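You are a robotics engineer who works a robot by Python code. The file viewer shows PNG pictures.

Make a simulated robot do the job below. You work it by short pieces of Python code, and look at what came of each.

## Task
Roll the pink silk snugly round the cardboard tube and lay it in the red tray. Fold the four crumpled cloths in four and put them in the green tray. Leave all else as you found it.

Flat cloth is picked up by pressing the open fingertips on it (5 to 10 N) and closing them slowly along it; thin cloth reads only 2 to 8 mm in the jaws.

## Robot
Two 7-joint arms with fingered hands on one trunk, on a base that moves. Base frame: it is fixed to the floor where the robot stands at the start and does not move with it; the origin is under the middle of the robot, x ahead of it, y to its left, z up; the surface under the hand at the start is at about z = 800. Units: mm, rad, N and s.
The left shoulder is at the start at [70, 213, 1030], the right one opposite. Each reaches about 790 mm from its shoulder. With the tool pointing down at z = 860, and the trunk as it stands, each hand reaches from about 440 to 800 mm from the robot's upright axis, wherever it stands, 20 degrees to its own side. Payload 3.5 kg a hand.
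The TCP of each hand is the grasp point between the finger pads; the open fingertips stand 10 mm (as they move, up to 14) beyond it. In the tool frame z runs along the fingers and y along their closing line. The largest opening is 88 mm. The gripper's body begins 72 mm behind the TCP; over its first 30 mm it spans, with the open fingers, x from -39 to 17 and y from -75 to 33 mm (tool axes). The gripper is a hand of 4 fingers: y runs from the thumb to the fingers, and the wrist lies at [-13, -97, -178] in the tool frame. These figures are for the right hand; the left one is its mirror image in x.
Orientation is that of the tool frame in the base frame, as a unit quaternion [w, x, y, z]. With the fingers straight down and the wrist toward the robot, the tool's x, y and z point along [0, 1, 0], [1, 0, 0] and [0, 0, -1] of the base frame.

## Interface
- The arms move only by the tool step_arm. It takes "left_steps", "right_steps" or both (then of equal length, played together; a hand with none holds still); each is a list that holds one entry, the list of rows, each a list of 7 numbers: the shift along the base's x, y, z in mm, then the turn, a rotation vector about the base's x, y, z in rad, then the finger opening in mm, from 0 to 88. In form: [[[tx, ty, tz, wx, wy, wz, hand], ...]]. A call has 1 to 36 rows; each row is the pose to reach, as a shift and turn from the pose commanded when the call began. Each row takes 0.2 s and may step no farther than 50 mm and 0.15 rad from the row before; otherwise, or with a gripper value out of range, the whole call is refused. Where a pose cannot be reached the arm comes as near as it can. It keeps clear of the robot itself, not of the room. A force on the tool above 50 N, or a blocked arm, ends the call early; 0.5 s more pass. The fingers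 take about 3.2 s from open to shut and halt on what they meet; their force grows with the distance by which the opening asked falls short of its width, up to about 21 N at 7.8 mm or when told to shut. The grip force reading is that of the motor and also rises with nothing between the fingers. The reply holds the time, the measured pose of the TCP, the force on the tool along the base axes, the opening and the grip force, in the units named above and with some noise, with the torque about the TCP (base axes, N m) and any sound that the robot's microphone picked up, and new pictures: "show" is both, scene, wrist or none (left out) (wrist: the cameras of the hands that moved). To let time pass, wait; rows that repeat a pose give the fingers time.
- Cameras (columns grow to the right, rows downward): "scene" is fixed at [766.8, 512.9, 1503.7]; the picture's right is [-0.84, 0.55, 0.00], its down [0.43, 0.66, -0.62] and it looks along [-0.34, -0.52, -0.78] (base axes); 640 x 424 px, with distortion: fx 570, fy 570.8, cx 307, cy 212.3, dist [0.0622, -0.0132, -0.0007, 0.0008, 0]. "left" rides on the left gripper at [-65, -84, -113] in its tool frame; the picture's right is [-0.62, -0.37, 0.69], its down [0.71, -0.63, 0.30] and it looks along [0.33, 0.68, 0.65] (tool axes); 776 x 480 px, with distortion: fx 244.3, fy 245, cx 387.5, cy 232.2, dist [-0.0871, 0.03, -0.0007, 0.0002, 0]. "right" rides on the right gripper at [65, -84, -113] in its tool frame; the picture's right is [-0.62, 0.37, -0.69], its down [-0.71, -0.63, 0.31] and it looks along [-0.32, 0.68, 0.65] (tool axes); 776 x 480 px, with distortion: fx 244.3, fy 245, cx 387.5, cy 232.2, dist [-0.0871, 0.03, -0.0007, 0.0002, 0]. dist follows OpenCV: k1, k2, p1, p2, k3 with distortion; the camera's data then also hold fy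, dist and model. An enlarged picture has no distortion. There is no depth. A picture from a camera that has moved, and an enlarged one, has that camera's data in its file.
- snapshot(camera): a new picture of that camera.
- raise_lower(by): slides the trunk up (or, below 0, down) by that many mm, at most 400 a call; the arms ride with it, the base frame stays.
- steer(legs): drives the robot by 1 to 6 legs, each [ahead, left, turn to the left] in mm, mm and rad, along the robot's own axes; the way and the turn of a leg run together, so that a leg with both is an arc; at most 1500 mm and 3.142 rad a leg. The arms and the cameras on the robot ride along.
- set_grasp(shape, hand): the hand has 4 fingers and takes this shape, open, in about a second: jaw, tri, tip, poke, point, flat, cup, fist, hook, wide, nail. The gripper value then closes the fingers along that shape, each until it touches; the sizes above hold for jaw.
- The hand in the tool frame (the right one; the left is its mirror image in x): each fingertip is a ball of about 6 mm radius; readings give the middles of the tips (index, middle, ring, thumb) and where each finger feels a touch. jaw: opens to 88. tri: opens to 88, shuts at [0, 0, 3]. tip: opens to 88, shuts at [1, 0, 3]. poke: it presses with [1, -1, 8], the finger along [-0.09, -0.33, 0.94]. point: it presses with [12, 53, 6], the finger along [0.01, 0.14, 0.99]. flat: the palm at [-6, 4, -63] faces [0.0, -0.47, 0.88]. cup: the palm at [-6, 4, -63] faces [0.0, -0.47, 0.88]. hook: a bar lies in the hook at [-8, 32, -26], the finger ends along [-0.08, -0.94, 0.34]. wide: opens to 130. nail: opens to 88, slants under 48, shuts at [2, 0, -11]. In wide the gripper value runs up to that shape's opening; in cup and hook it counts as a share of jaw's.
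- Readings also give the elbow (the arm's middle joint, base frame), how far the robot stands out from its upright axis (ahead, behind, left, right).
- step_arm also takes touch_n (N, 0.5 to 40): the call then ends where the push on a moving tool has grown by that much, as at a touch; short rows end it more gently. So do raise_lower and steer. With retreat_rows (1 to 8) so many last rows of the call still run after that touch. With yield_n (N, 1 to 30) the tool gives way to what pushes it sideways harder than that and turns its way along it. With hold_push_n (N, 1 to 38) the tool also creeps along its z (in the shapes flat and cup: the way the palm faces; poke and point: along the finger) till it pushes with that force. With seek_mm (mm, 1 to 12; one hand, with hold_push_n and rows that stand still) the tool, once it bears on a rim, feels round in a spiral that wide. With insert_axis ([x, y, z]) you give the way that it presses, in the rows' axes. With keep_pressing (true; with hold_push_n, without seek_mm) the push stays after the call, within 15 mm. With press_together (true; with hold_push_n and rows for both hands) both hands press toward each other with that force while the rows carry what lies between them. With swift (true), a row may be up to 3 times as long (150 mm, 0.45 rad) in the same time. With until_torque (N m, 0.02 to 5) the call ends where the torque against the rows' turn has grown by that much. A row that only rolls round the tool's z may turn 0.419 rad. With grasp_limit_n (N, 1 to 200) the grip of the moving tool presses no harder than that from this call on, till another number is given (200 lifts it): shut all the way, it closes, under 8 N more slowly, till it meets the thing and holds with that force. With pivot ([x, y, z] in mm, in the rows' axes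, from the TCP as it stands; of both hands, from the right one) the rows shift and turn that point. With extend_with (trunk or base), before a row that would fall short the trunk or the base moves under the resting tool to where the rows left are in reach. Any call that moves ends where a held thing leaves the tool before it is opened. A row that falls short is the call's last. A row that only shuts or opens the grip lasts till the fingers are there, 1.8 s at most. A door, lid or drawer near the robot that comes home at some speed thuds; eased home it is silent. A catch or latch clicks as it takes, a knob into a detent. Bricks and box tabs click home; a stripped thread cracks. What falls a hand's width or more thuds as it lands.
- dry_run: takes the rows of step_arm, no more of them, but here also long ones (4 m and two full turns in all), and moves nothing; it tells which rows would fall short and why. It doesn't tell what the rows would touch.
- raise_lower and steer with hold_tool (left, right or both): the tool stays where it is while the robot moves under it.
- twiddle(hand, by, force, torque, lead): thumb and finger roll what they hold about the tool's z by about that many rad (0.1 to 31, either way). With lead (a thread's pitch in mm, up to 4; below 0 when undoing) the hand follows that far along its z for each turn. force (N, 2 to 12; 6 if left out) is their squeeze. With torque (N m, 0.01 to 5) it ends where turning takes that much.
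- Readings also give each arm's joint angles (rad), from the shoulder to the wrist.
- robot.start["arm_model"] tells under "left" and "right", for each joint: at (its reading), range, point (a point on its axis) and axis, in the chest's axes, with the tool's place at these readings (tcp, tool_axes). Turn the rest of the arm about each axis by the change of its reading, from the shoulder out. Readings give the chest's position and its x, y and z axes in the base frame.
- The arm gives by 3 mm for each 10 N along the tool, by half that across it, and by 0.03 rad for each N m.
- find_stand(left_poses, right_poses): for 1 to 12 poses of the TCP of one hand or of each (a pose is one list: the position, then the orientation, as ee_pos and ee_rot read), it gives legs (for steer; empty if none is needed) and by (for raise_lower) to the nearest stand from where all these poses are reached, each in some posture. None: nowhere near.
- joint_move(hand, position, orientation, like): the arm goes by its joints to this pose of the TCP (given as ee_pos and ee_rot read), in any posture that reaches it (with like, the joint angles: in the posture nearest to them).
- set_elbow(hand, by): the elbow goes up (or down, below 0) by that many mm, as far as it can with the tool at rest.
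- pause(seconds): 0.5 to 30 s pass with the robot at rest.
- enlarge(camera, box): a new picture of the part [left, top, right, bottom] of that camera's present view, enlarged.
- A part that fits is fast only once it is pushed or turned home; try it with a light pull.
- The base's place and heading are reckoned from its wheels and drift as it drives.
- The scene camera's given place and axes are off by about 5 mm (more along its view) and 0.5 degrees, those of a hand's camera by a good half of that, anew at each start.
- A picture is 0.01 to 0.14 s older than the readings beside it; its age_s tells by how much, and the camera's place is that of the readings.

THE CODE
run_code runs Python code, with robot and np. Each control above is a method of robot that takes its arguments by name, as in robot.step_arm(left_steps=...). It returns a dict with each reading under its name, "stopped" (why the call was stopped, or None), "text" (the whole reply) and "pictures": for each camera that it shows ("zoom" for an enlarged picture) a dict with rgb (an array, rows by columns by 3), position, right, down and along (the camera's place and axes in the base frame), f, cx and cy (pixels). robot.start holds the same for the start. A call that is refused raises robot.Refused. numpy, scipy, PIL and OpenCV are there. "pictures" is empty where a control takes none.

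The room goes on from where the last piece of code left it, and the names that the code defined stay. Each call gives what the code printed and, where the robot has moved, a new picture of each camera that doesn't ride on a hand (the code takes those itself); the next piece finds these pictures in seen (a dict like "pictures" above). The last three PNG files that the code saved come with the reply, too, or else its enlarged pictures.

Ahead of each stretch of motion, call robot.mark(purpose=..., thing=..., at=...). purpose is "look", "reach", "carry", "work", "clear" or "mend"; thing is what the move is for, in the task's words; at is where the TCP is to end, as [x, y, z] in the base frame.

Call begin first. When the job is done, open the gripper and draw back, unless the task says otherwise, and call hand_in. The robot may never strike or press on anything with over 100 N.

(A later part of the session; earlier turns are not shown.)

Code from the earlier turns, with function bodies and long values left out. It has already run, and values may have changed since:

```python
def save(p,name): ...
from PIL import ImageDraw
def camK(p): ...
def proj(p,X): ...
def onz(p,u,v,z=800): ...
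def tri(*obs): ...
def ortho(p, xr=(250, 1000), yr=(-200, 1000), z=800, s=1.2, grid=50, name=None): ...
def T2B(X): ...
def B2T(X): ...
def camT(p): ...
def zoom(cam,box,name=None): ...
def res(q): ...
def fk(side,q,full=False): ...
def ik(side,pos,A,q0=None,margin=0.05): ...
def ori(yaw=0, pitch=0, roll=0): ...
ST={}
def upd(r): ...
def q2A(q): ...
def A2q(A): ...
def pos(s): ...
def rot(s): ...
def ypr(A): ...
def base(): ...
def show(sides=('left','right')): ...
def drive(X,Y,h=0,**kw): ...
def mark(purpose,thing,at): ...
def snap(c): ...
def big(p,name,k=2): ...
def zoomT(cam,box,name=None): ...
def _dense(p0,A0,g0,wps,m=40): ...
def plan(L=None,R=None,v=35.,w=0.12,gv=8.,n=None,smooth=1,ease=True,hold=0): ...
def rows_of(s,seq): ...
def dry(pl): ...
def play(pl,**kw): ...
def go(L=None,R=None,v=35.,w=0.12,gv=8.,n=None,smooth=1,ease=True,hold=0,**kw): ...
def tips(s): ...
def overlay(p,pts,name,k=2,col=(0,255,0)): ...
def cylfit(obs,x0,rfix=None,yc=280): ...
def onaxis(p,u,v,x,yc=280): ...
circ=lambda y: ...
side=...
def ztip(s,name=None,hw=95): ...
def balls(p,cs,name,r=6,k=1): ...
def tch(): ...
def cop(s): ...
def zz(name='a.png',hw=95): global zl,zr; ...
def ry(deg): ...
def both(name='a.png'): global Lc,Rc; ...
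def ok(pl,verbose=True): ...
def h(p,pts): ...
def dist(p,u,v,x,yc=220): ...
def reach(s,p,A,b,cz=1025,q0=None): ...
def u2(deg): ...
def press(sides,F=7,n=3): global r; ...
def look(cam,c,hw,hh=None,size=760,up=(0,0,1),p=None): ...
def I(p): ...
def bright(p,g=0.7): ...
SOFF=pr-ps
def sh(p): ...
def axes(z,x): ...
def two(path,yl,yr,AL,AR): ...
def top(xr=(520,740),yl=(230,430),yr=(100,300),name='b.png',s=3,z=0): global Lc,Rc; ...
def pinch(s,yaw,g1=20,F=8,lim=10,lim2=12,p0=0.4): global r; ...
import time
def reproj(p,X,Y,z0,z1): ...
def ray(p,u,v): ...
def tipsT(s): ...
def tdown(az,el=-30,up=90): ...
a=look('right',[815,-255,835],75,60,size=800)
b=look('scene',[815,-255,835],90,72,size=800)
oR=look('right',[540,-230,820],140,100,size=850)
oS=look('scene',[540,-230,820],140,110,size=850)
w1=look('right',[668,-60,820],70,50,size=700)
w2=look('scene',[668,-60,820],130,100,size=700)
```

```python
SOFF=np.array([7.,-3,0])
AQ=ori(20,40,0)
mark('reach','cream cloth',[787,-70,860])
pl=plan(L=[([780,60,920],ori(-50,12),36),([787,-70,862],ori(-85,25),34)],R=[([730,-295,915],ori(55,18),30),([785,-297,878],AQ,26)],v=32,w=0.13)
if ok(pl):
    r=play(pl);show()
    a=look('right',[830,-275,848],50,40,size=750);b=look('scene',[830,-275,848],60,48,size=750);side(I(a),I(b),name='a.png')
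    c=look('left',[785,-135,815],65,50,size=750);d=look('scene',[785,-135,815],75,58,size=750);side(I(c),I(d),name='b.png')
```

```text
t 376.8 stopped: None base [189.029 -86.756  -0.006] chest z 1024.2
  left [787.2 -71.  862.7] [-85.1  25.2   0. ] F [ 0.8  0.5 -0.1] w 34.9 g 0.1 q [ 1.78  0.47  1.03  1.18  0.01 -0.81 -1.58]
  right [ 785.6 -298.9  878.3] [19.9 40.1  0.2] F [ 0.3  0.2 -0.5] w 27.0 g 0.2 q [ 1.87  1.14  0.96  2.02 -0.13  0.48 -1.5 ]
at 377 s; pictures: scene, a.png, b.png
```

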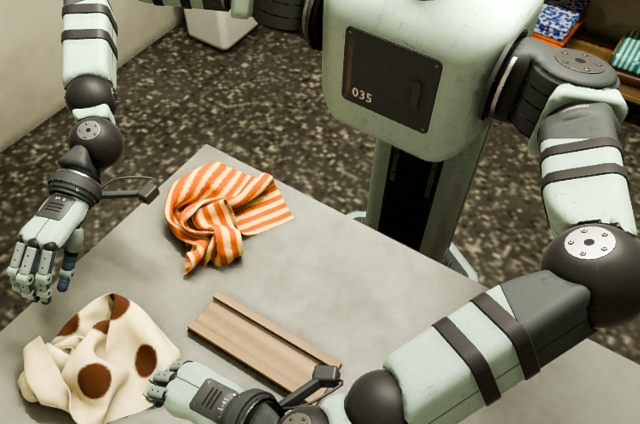

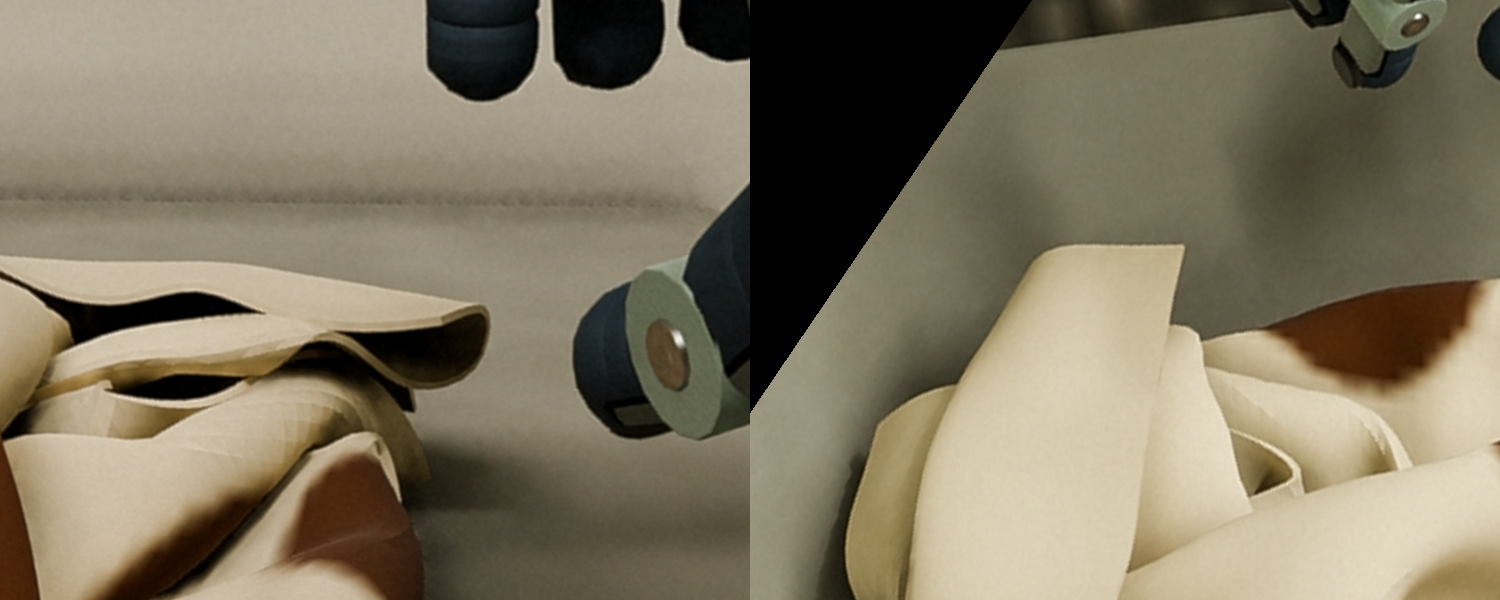

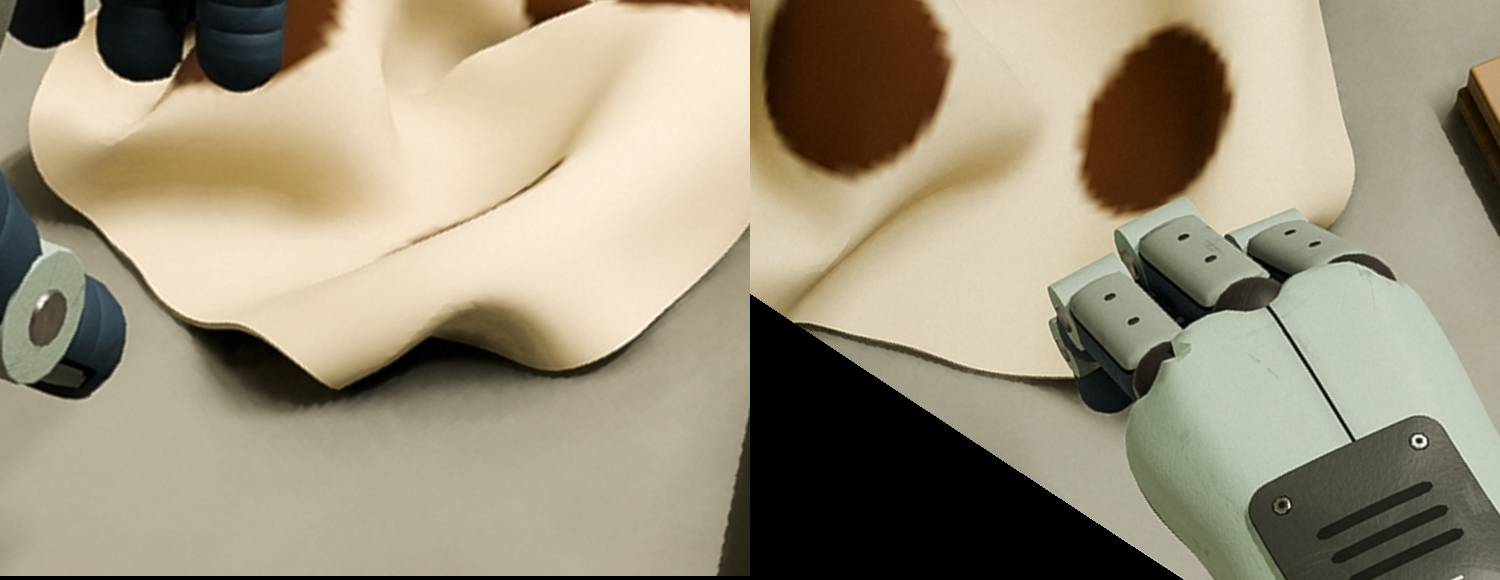

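```python
bs=sh(b)
print('Q',tri((a,443,318),(bs,434,246)),'bend',tri((a,487,318),(bs,295,255)),'lower edge top',tri((a,330,337),(bs,445,333)))
for P in tipsT('right'): print(P.round(1),proj(a,P).round(0),proj(bs,P).round(0)+[750,0])
e=look('scene',[805,-295,865],60,48,size=750);es=sh(e)
im=I(e);dr=ImageDraw.Draw(im)
for P in tipsT('right'):
    u,v=proj(es,P);dr.ellipse([u-4,v-4,u+4,v+4],fill=(255,0,0))
im2=I(a);dr=ImageDraw.Draw(im2)
for P in tipsT('right'):
    u,v=proj(a,P);dr.ellipse([u-4,v-4,u+4,v+4],fill=(255,0,0))
side(im2,im,name='a.png');print(a['position'])
```

```text
Q (array([ 825.7, -285.2,  847.9]), [1.4, 1.4]) bend (array([ 847.3, -291.8,  840.9]), [1.6, 1.6]) lower edge top (array([ 826.4, -270.4,  844.8]), [1.4, 1.4])
[ 799.7 -288.5  888.1] [489.  30.] [1351.   65.]
[ 804.2 -302.1  889.1] [614.  15.] [1305.   -3.]
[ 806.8 -316.2  890.5] [741.   0.] [1273.  -75.]
[ 772.5 -303.5  863.7] [650. 332.] [1492.   62.]
[ 634.96142419 -283.86509082  910.7       ]
at 377 s; pictures: a.png
```

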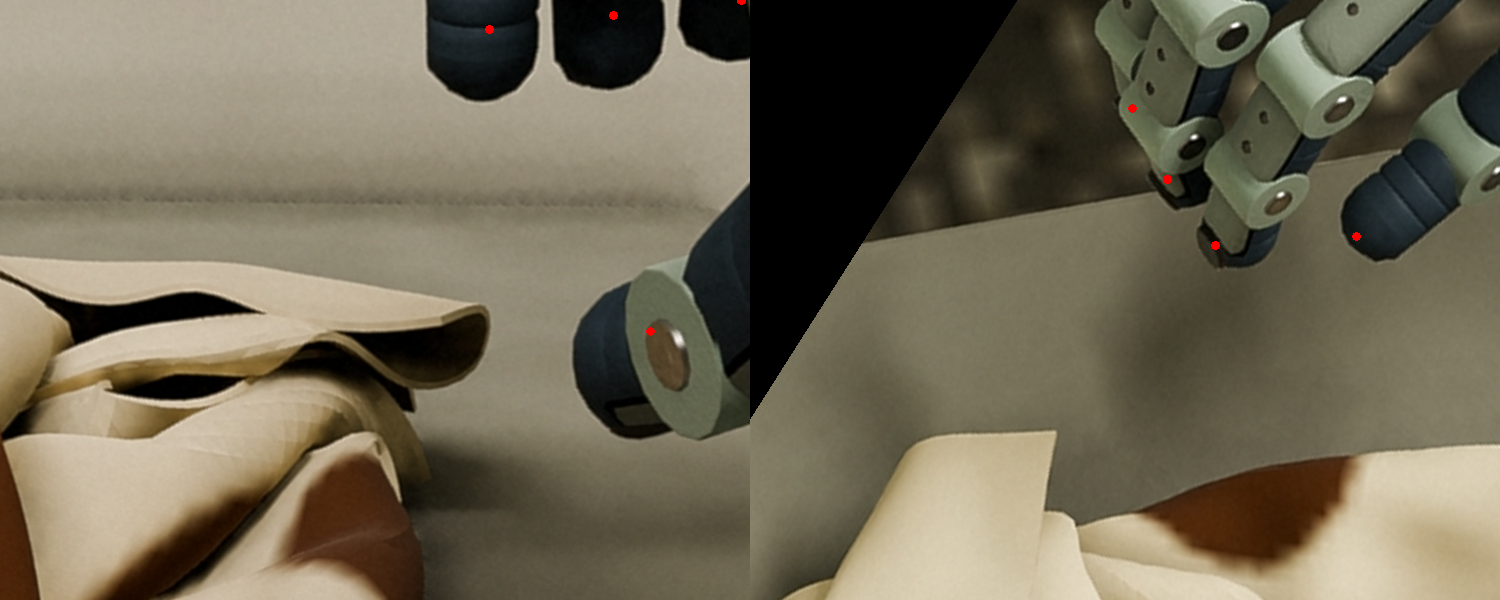

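```python
AQ=ori(35,40,0);th=np.array(ST['right_fingertips'][3]);print(th)
def tcp_for(ball,A,th=th): return np.array(ball,float)-A@th
mark('reach','cream cloth',tcp_for([835,-286,843],AQ))
r=go(R=[(tcp_for([798,-309,852],AQ),AQ,26),(tcp_for([816,-297,843.5],AQ),AQ,26)],v=14);show(['right'])
a=look('right',[830,-282,848],40,32,size=750);b=look('scene',[830,-282,848],50,40,size=750);side(I(a),I(b),name='a.png');print(tipsT('right').round(1))
```

```text
[  0.2 -20.    2.2]
t 378.3 stopped: None base [189.029 -86.756  -0.007] chest z 1024.2
  right [ 827.4 -289.2  858. ] [35.  40.  -0.1] F [ 0.2  0.  -0.6] w 27.0 g 0.1 q [ 1.78  1.    0.94  1.67 -0.23  0.02 -1.5 ]
[[ 838.2 -275.5  867.7]
 [ 846.2 -287.4  868.8]
 [ 852.3 -300.3  870.2]
 [ 815.9 -297.   843.5]]
at 378 s; pictures: scene, a.png
```

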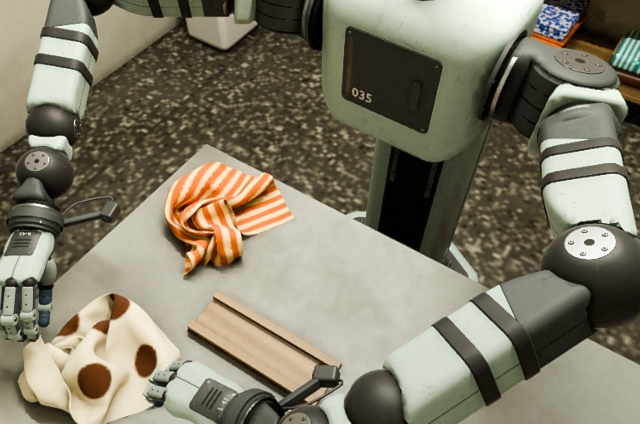

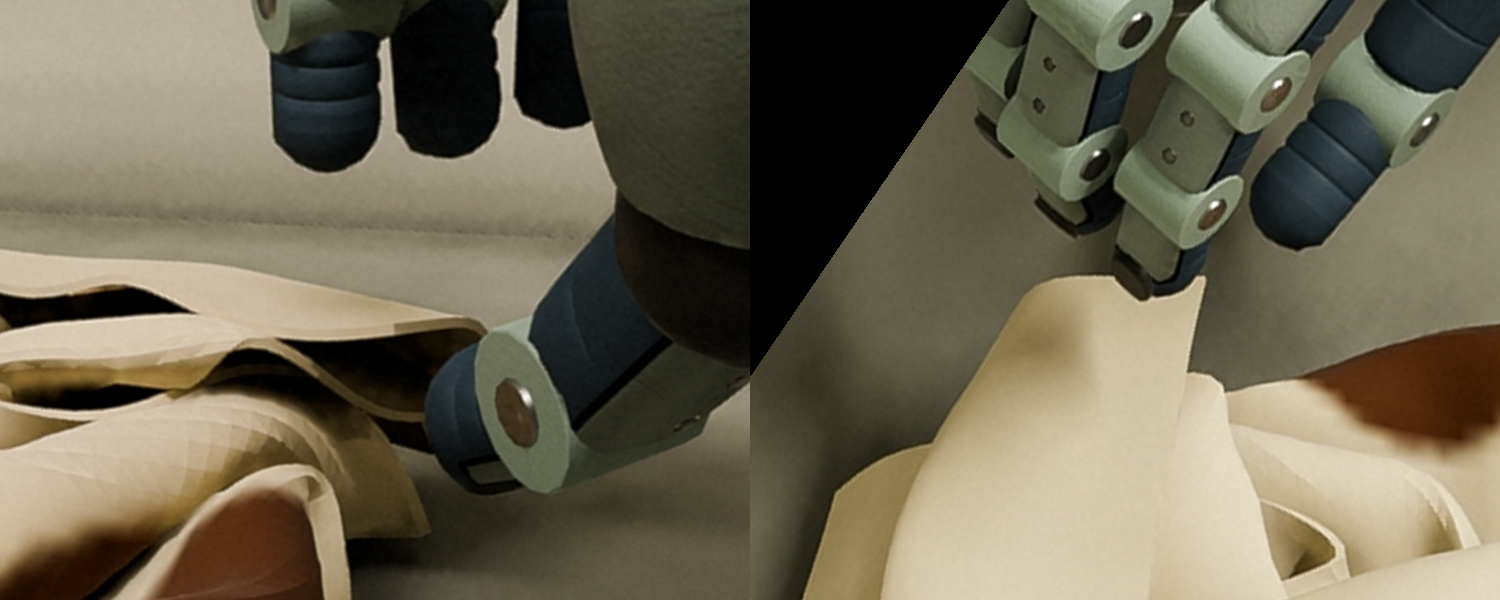

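```python
bs=sh(b)
Qs=tri((a,395,333),(bs,454,278));Ts=tri((a,487,410),(bs,549,203));Is=tri((a,326,122),(bs,410,255))
print(Qs,Ts,Is,'mouth bottom',tri((a,410,418),(bs,390,290)))
print(Qs[0]-Ts[0])
```

```text
(array([ 825.5, -286.2,  846.6]), [1.3, 1.3]) (array([ 810.4, -297.9,  844.3]), [1.3, 1.3]) (array([ 833.3, -276.9,  867. ]), [1.1, 1.1]) mouth bottom (array([ 832.3, -289.1,  836.8]), [4.3, 4.3])
[15.1 11.7  2.3]
at 378 s; pictures: none, as the robot has not moved
```

```python
r=go(R=[(tcp_for([821,-293,838],AQ),AQ,26),(tcp_for([832,-285.5,838.3],AQ),AQ,26),(tcp_for([837,-282,846],AQ),AQ,26)],v=5,smooth=0,ease=False);show(['right'])
a=look('right',[830,-282,848],40,32,size=750);b=look('scene',[830,-282,848],50,40,size=750);side(I(a),I(b),name='a.png');print(tipsT('right').round(1))
```

```text
t 380.1 stopped: None base [189.029 -86.756  -0.006] chest z 1024.2
  right [ 848.1 -274.2  860.4] [35.  40.  -0.1] F [ 0.3  0.1 -0.5] w 27.0 g 0.0 q [ 1.77  0.91  0.96  1.58 -0.23  0.02 -1.45]
[[ 859.  -260.5  870.1]
 [ 866.9 -272.4  871.2]
 [ 873.  -285.3  872.6]
 [ 836.6 -282.   845.9]]
at 380 s; pictures: scene, a.png
```

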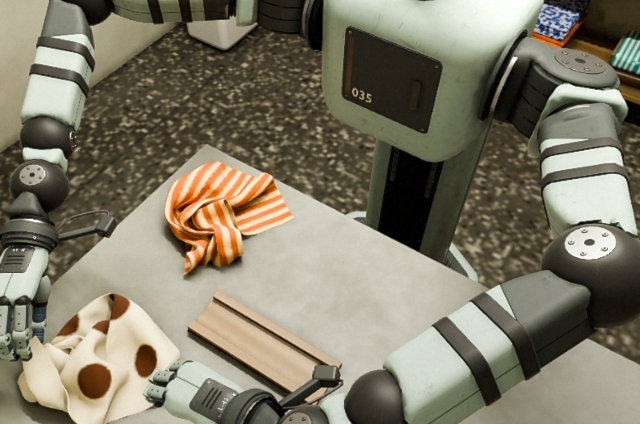

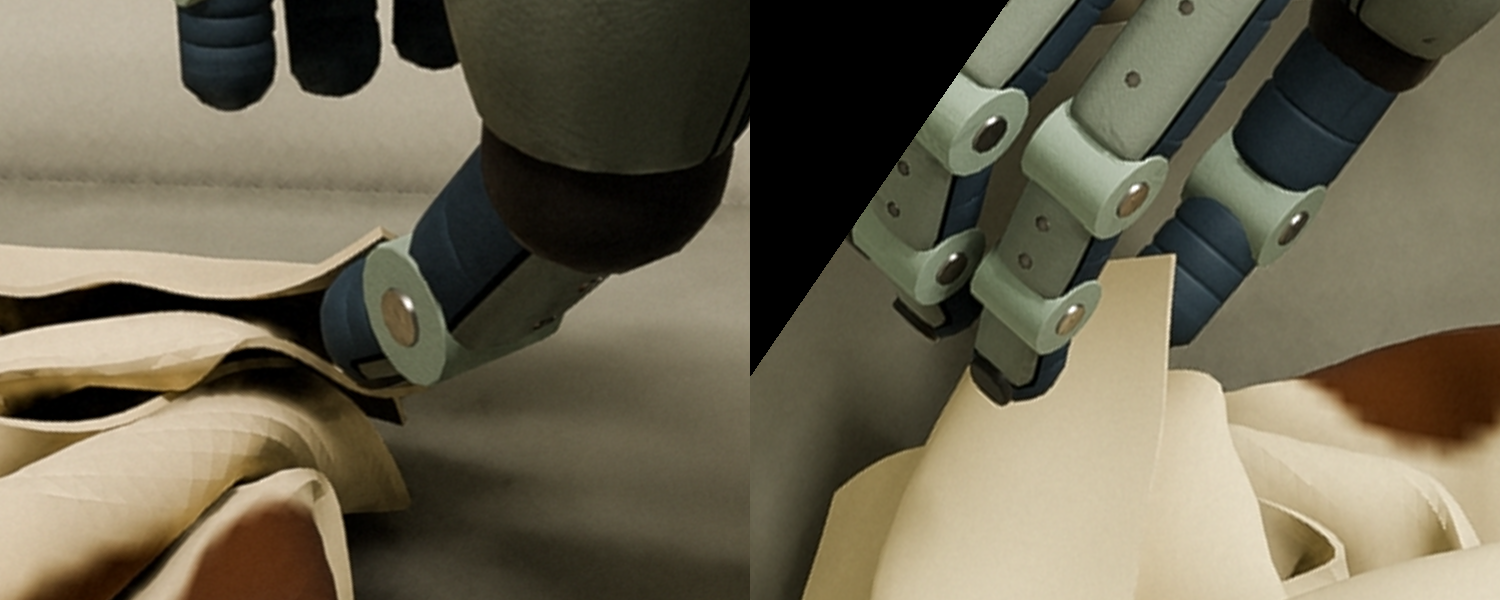

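```python
p_=tcp_for([841,-280,847],AQ)
r=go(R=[(p_,AQ,26)],n=1,ease=False)
r=go(R=[(p_-3*AQ[:,1],AQ,0)],gv=7,ease=False,hold=1,grasp_limit_n=12);show(['right'])
a=look('right',[840,-278,855],40,32,size=750);b=look('scene',[840,-278,855],50,40,size=750);side(I(a),I(b),name='a.png')
for P in ([720,-120,1200],[700,-100,1190],[740,-150,1190]):
    print(P,[reach('right',P,ori(y,p,ro),base(),q0=[2.8,.3,1.1,1.6,.9,-.2,-.3])[0] for y,p,ro in ((0,0,0),(0,15,0),(-20,15,0),(20,15,0),(0,15,15))])
```

```text
t 383.7 stopped: None base [189.029 -86.756  -0.006] chest z 1024.2
  right [ 851.  -273.5  859.7] [35.  40.  -0.1] F [ 0.2  0.  -0.5] w 0.0 g 0.0 q [ 1.76  0.9   0.96  1.57 -0.23  0.01 -1.45]
[720, -120, 1200] [0.0, 0.0, 0.0, 0.0, 0.0]
[700, -100, 1190] [0.0, 0.0, 0.0, 0.0, 0.0]
[740, -150, 1190] [0.0, 0.0, 0.0, 0.0, 0.0]
at 384 s; pictures: scene, a.png
```

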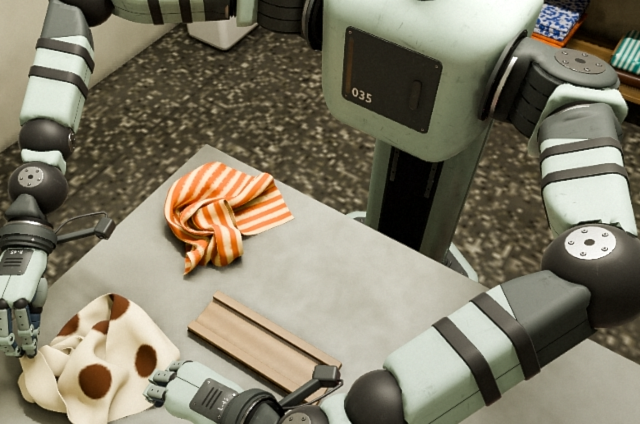

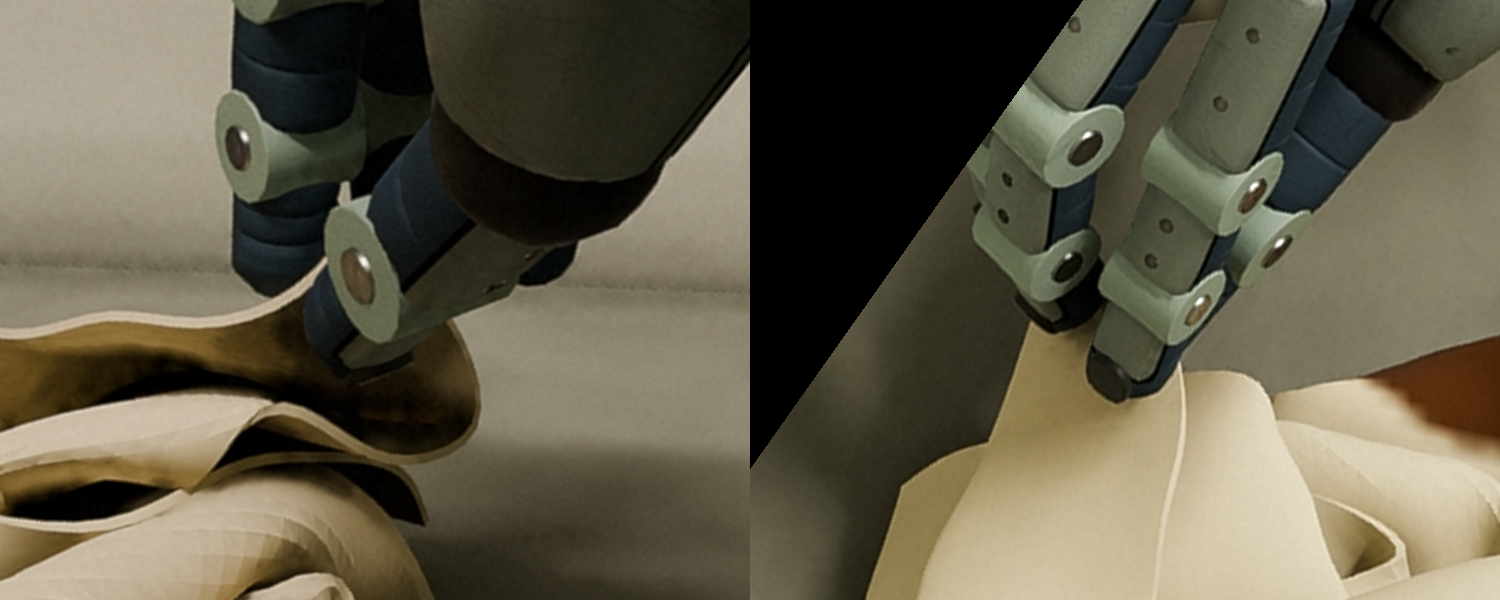

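```python
print(r['text'][:1500])
a=ztip('right',hw=28);b=look('scene',[850,-274,860],25,22,size=650);c=look('left',[850,-274,860],40,32,size=600);side(I(a),I(b),name='a.png');side(I(c),name='b.png')
```

```text
time: 383.7
left_ee_pos: [752.3, 242.1, 862.7]
left_ee_rot: [0.212, 0.947, 0.235, 0.053]
left_contact_force: [0.4, 0.9, -0.1]
left_torque: [-0.11, 0.02, -0.08]
left_gripper_width: 34.9
left_grasp_force: 0.0
left_shape: jaw
left_fingertips: [[-4.4, 22.6, 3.2], [9.4, 22.9, 4.3], [22.8, 23.6, -0.1], [0.3, -24.1, 2.3]]
left_joint angles: [1.787, 0.469, 1.031, 1.187, 0.009, -0.812, -1.581]
left_elbow: [402.0, 423.9, 1069.1]
right_ee_pos: [890.2, 80.7, 859.7]
right_ee_rot: [0.095, 0.259, 0.903, 0.328]
right_contact_force: [0.2, 0.1, -0.5]
right_torque: [0.11, -0.02, 0.0]
right_gripper_width: 0.0
right_grasp_force: 0.0
right_shape: jaw
right_fingertips: [[5.5, 3.7, 4.2], [-8.5, 3.7, 3.5], [-23.3, -0.4, 1.5], [-0.2, -6.4, 3.7]]
right_joint angles: [1.765, 0.902, 0.956, 1.569, -0.232, 0.014, -1.449]
right_elbow: [627.0, -298.9, 1047.0]
right joints allow a turn about the tool's z of: [2.793, -3.316]
trunk travel left (down, up): [-586.0, 254.0]
robot x, y, heading: [207.9, -6.0, 0.395]
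stands out: [680.0, 260.0, 400.0, 510.0]
chest position: [215.6, -6.3, 1024.2]
chest axes: [[0.9229, 0.3851, -0.004], [-0.3851, 0.9229, 0.0006], [0.0039, 0.001, 1.0]]
at 384 s; pictures: a.png, b.png
```

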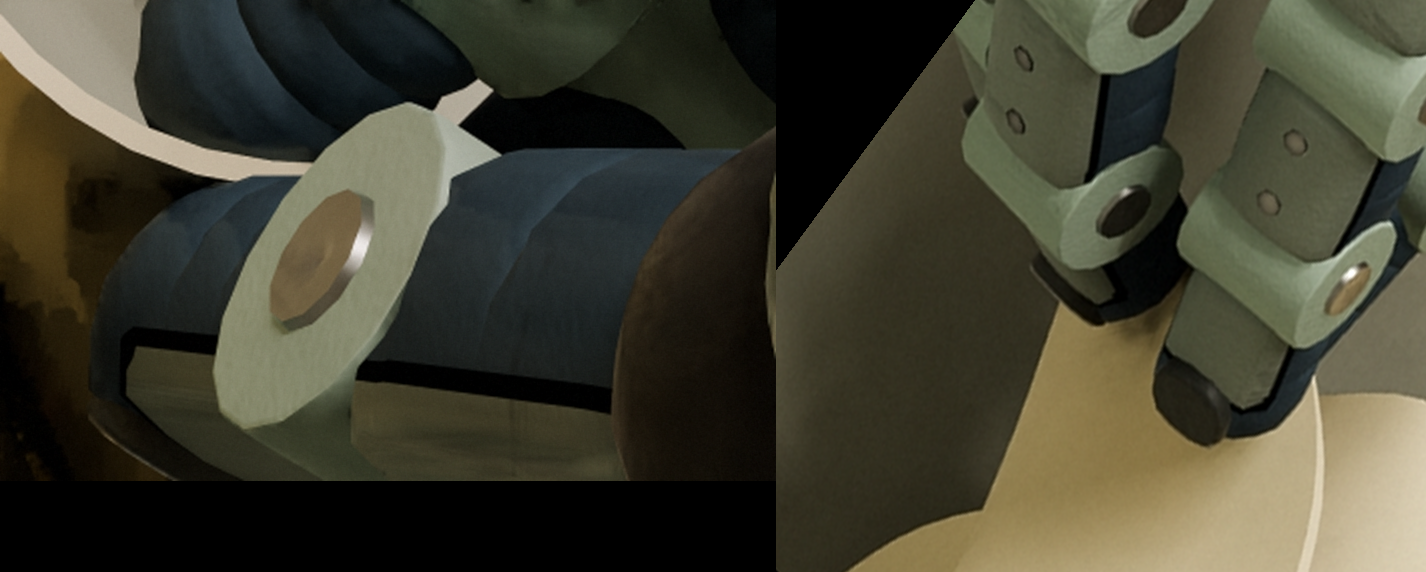

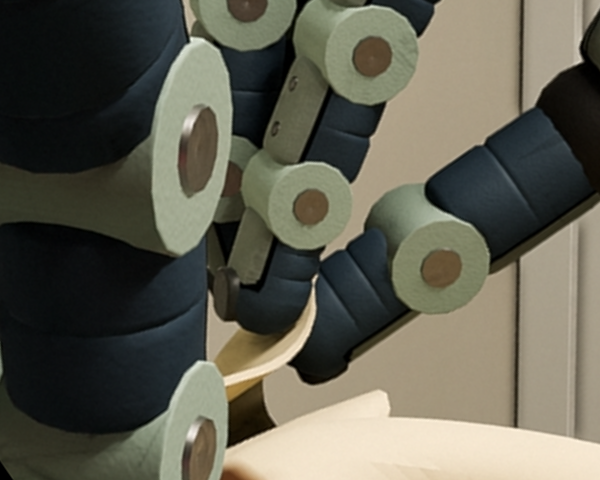

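```python
mark('mend','cream cloth',[857,-268,856])
p_=pos('right')
r=go(R=[(p_+1.5*AQ[:,1],AQ,12)],gv=6,ease=False)
r=go(R=[(p_+[6.5,5,-3.5],AQ,12)],n=2,ease=False)
r=go(R=[(None,None,0)],gv=4,ease=False,hold=1,grasp_limit_n=12);show(['right']);print(ST['right_fingertips'])
a=ztip('right',hw=40);c=look('left',[855,-270,858],40,32,size=600);side(I(a),I(c),name='a.png')
```

```text
t 387.1 stopped: None base [189.029 -86.756  -0.006] chest z 1024.2
  right [ 857.5 -268.2  855.6] [34.5 39.9  0.7] F [ 0.3 -0.  -0.5] w 4.1 g 12.1 q [ 1.74  0.87  0.96  1.53 -0.24  0.01 -1.43]
[[5.0, 5.5, 3.4], [-9.4, 6.4, 1.6], [-23.9, 3.0, 0.3], [-0.2, -2.6, 0.5]]
at 387 s; pictures: scene, a.png
```

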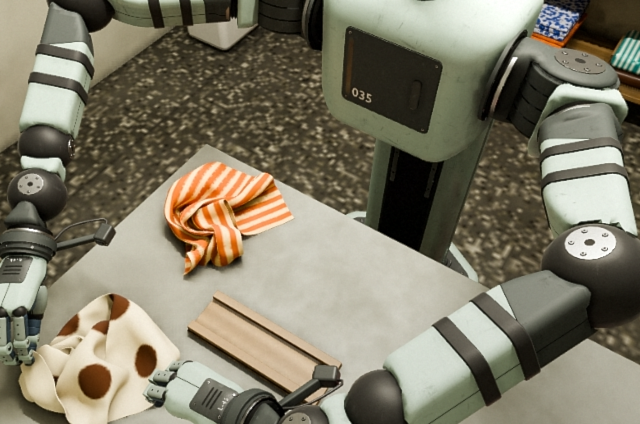

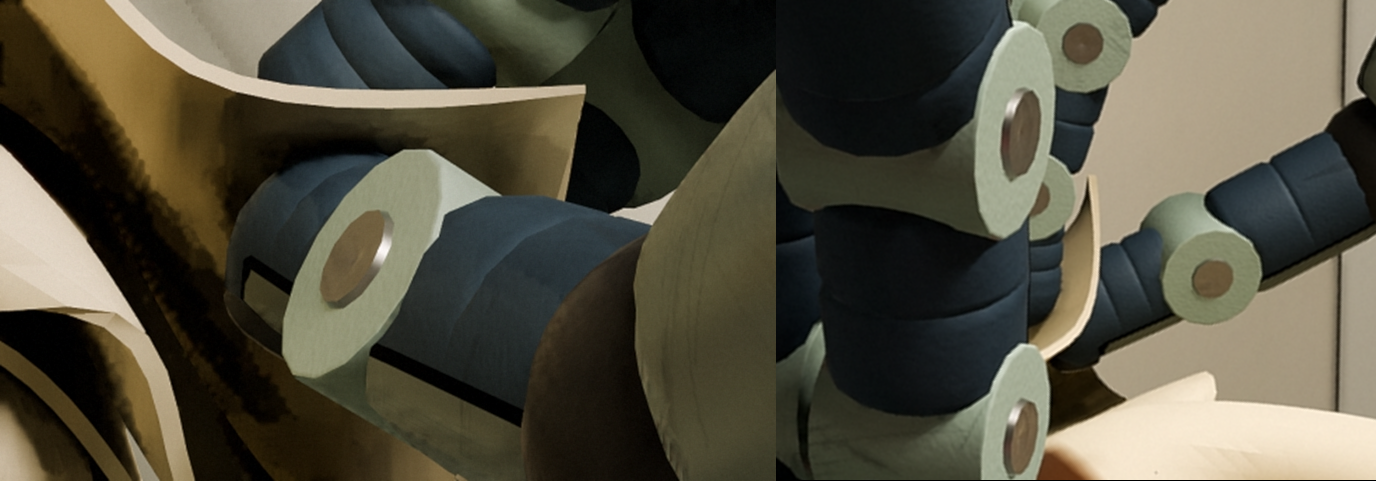

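```python
mark('work','cream cloth',[780,-200,1200])
pl=plan(R=[([845,-258,900],ori(32,32),0),([810,-230,1040],ori(20,18),0),([780,-200,1200],ori(5,10),0)],L=[([770,-20,905],ori(-45,15,-40),36),([735,10,960],ori(15,0,-85),38)],v=32,w=0.13)
if ok(pl):
    r=play(pl);show();time.sleep(1)
    a=look('left',[780,-200,1000],170,230,size=760);b=look('scene',[780,-200,1000],170,200,size=760)
    side(I(a),I(b),name='a.png');Rc=snap('right');side(I(Rc),name='b.png')
```

```text
t 391.8 stopped: None base [189.029 -86.756  -0.006] chest z 1022.7
  left [735.3  10.  960.5] [ 14.7  -0.1 -85. ] F [ 1.4  0.4 -0.7] w 37.8 g 0.0 q [ 1.44  1.17  1.5   2.13 -0.11  0.3  -0.19]
  right [ 779.9 -199.7 1199.9] [ 5.3 10.3 -0.3] F [ 0.4  0.1 -0.1] w 3.2 g 11.9 q [ 2.62  0.11  0.99  0.89  1.2  -0.57 -0.81]
at 394 s; pictures: scene, a.png, b.png
```

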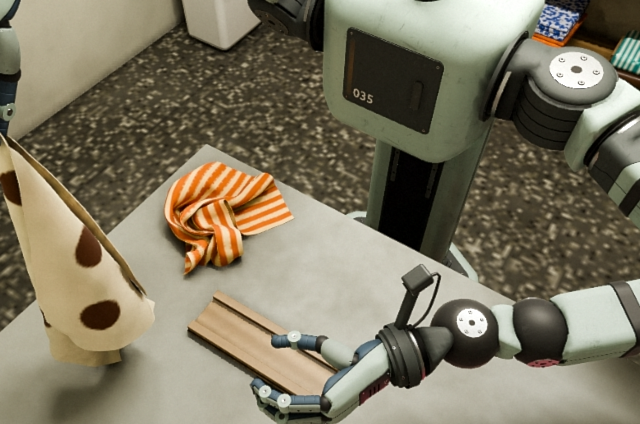

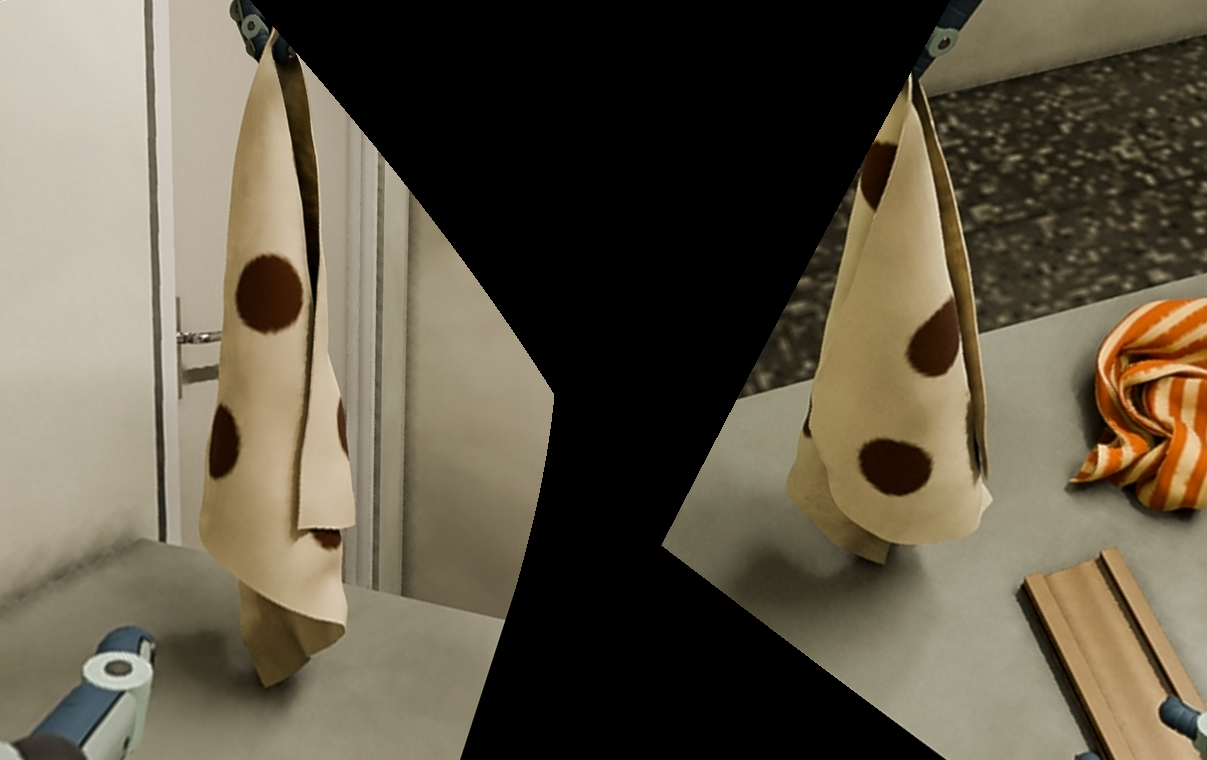

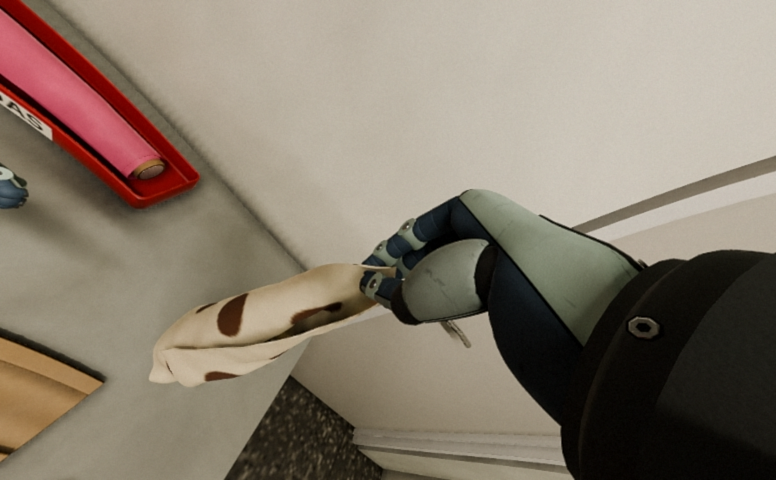

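```python
a=look('left',[765,-185,900],90,100,size=760);b=look('scene',[765,-185,900],100,100,size=760);c=zoomT('right',[135,290,275,400])
side(I(a),I(b),name='a.png');side(I(c),name='b.png');print(a['position'],c['position'])
```

```text
[ 628.30125114   92.01813852 1035.3       ] [ 671.63385758 -143.21299297 1295.5       ]
at 394 s; pictures: a.png, b.png
```

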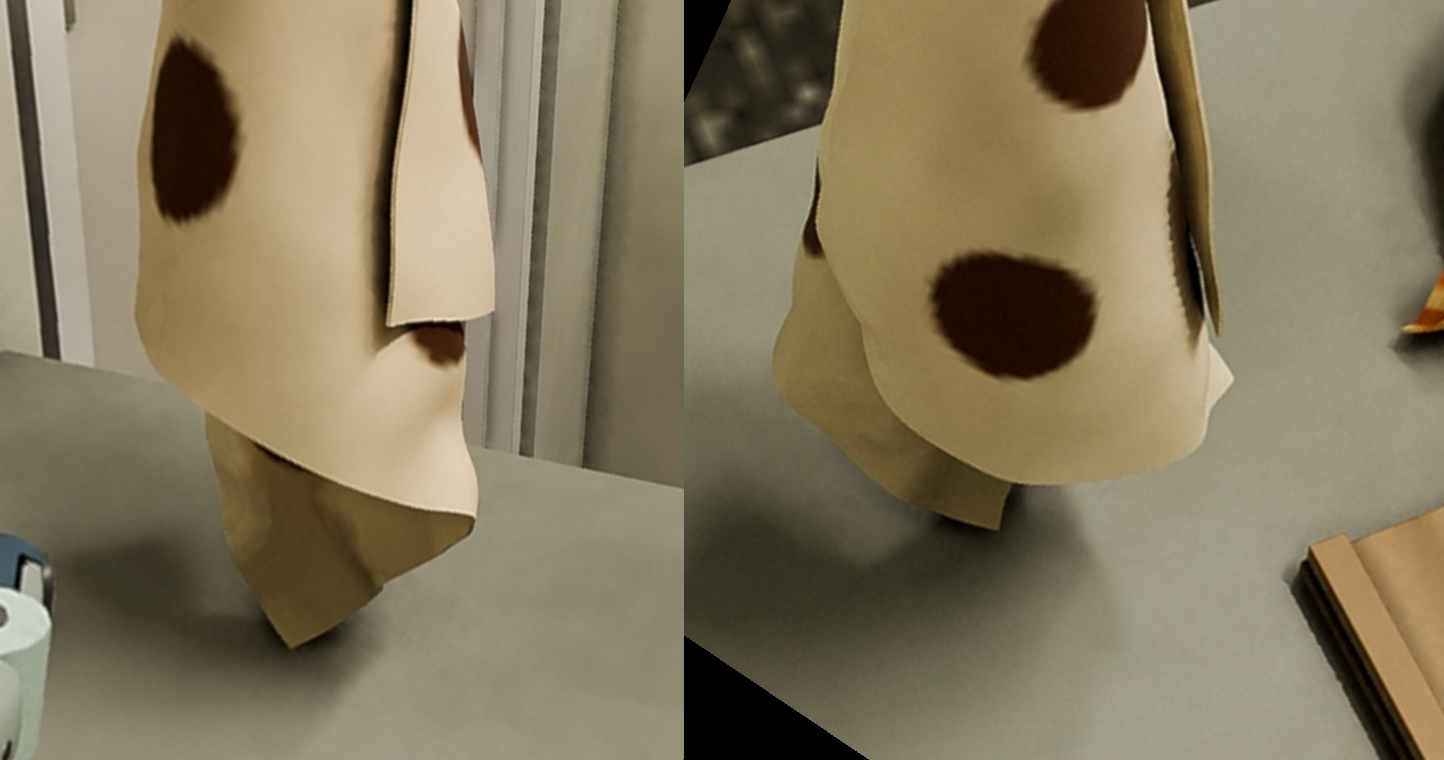

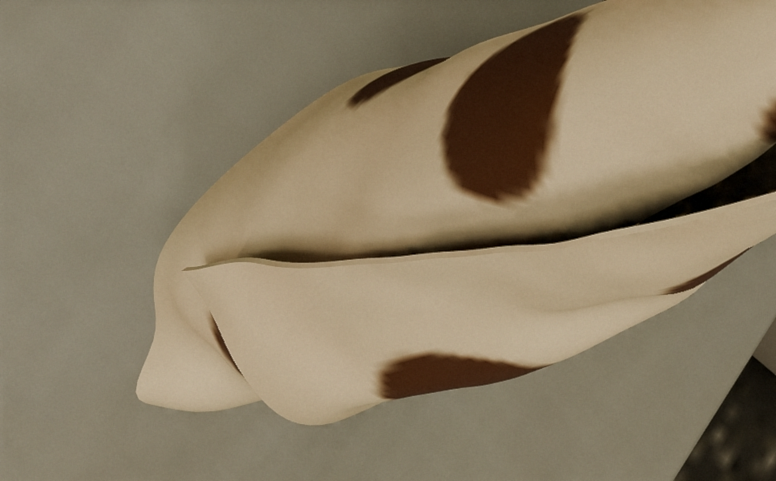

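```python
bs=sh(b)
print('corner',tri((a,388,325),(c,183,270)),tri((a,388,325),(bs,536,337)),tri((a,388,325),(c,183,270),(bs,536,337)))
print('edge up',tri((a,394,190),(c,247,258)))
print('flap fold',tri((a,494,313),(c,305,424)))
print('lobe tip',tri((a,476,515),(c,137,395)),tri((a,476,515),(bs,550,378)))
print('dot',tri((a,413,335),(c,211,316)))
print('bottom',tri((a,292,648),(bs,314,529)))
print('big dot',tri((a,195,130),(bs,330,315)))
o=ortho(c,xr=(690,830),yr=(-230,-100),z=925,s=5,grid=10);o2=ortho(bs,xr=(690,830),yr=(-230,-100),z=925,s=5,grid=10);side(o,o2,name='a.png')
```

```text
corner (array([ 738.8, -157.3,  929.5]), [0.8, 0.8]) (array([ 740.1, -165.7,  928.5]), [3.5, 3.5]) (array([ 739. , -160.6,  931.3]), [3.3, 3.3, 5.5])
edge up (array([ 741.2, -163.7,  959.3]), [0.3, 0.3])
flap fold (array([ 731.5, -208.8,  916.3]), [0.6, 0.6])
lobe tip (array([ 723.3, -177.5,  873.7]), [0.1, 0.1]) (array([ 723.8, -186. ,  871.1]), [3.0, 3.0])
dot (array([ 737.2, -170.6,  922.4]), [1.7, 1.7])
bottom (array([ 788.1, -202.9,  799.1]), [3.5, 3.5])
big dot (array([ 793.7, -167.4,  967.9]), [2.0, 2.0])
at 394 s; pictures: a.png
```

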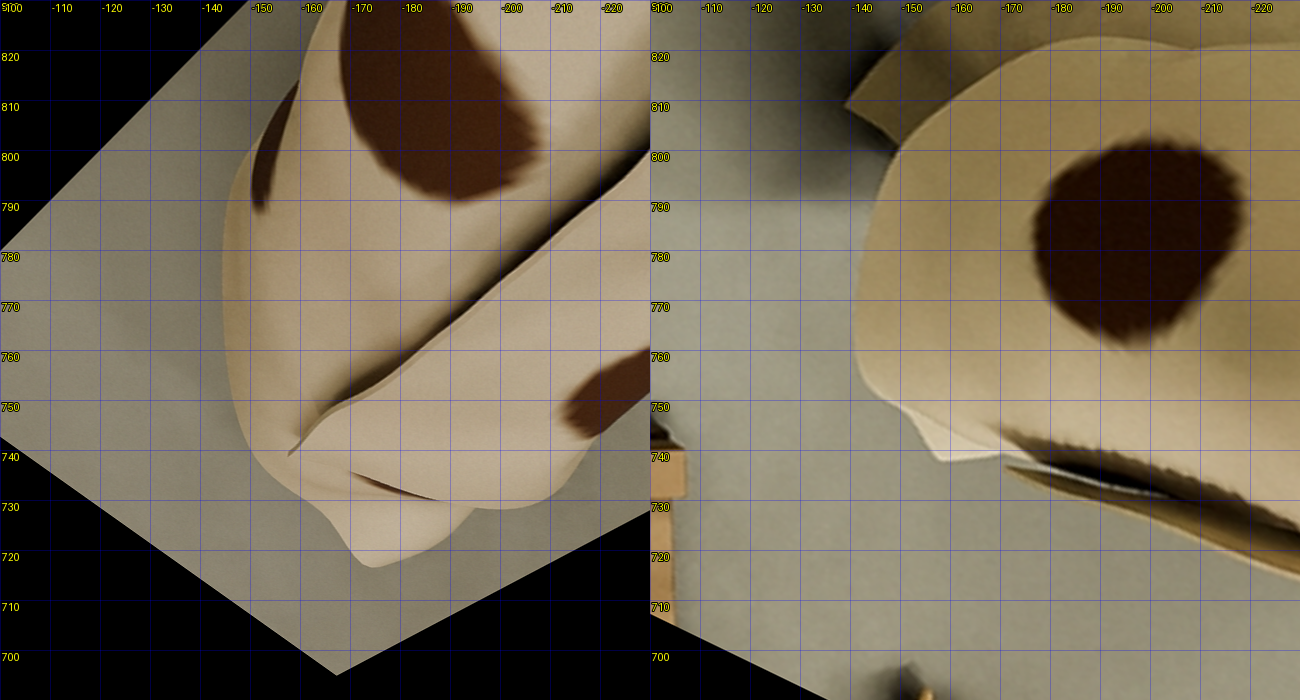

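```python
A3=ori(20,0,-82);fb=np.array([0,21.,3.])
def tf(b_): return np.array(b_,float)-A3@fb
mark('reach','cream cloth',tf([747,-166,948]))
pl=plan(L=[(tf([750,-100,952]),A3,30),(tf([749,-142,948]),A3,30)],v=28)
if ok(pl):
    r=play(pl);show(['left'])
    a=look('left',[742,-160,940],45,40,size=620);b=look('scene',[742,-160,940],50,45,size=620);c=look('right',[742,-160,940],50,45,size=620,up=(1,0,0))
    side(I(a),I(b),I(c),name='a.png');print(tipsT('left').round(0))
```

```text
t 395.9 stopped: None base [189.029 -86.756  -0.006] chest z 1023.4
  left [ 728.3 -146.9  948.1] [ 20.   -0.  -81.8] F [ 1.4  0.6 -1. ] w 29.5 g 0.1 q [ 1.39  0.64  1.52  2.1  -0.14  0.89 -0.27]
[[ 749. -144.  952.]
 [ 749. -142.  938.]
 [ 746. -137.  926.]
 [ 708. -157.  947.]]
at 397 s; pictures: scene, a.png
```

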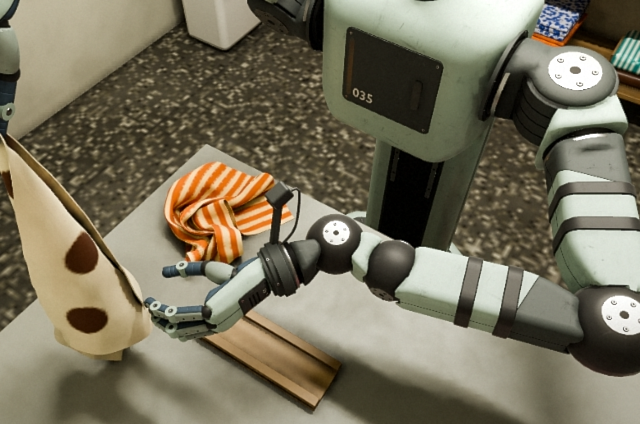

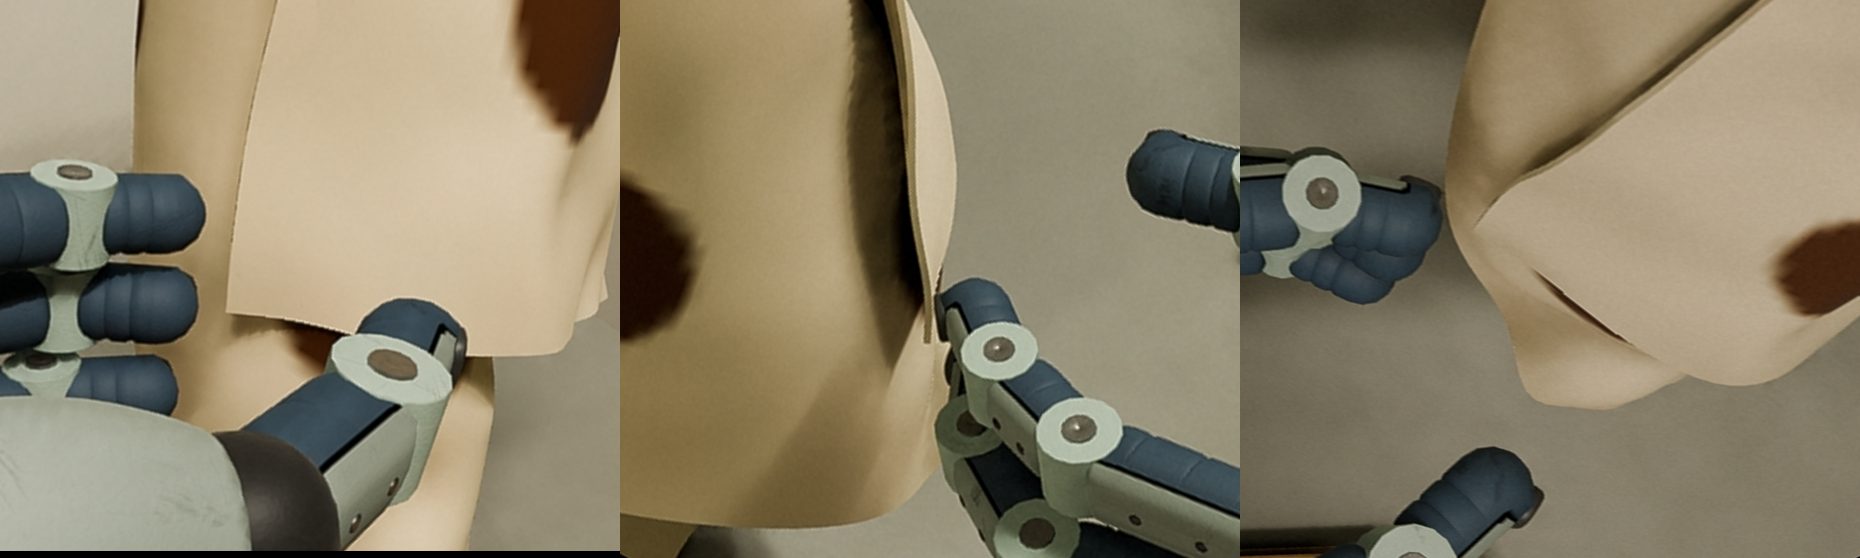

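```python
bs=sh(b)
C=tri((a,227,312),(bs,309,342),(c,233,228));Ix=tri((a,168,213),(bs,355,312),(c,168,220));Md=tri((a,160,305),(c,152,250))
print(C,Ix,Md,Ix[0]-C[0])
print(tri((a,227,312),(bs,309,342))[0]-tri((a,168,213),(bs,355,312))[0],tri((a,227,312),(c,233,228))[0]-tri((a,168,213),(c,168,220))[0])
print('edge at index height',tri((a,236,200),(c,258,200)))
```

```text
(array([ 751.9, -151.1,  933.8]), [2.0, 4.3, 3.5]) (array([ 748.8, -141. ,  954.7]), [1.9, 4.4, 3.7]) (array([ 745.5, -135.9,  941.3]), [1.6, 1.6]) [-3.1 10.1 20.9]
[  3.  -10.2 -21.1] [  3.5 -10.2 -21.1]
edge at index height (array([ 752. , -152.3,  950.2]), [1.2, 1.2])
at 397 s; pictures: none, as the robot has not moved
```

```python
a=look('left',[765,-175,1070],70,120,size=760);b=look('scene',[765,-180,1070],80,110,size=760);c=look('right',[765,-180,1070],70,70,size=700,up=(1,0,0))
side(I(a),I(b),I(c),name='a.png');print(a['position'],[x['rgb'].shape for x in (a,b,c)])
```

```text
[ 615.11998513  -79.02894338 1029.2       ] [(760, 443, 3), (760, 552, 3), (700, 700, 3)]
at 397 s; pictures: a.png
```

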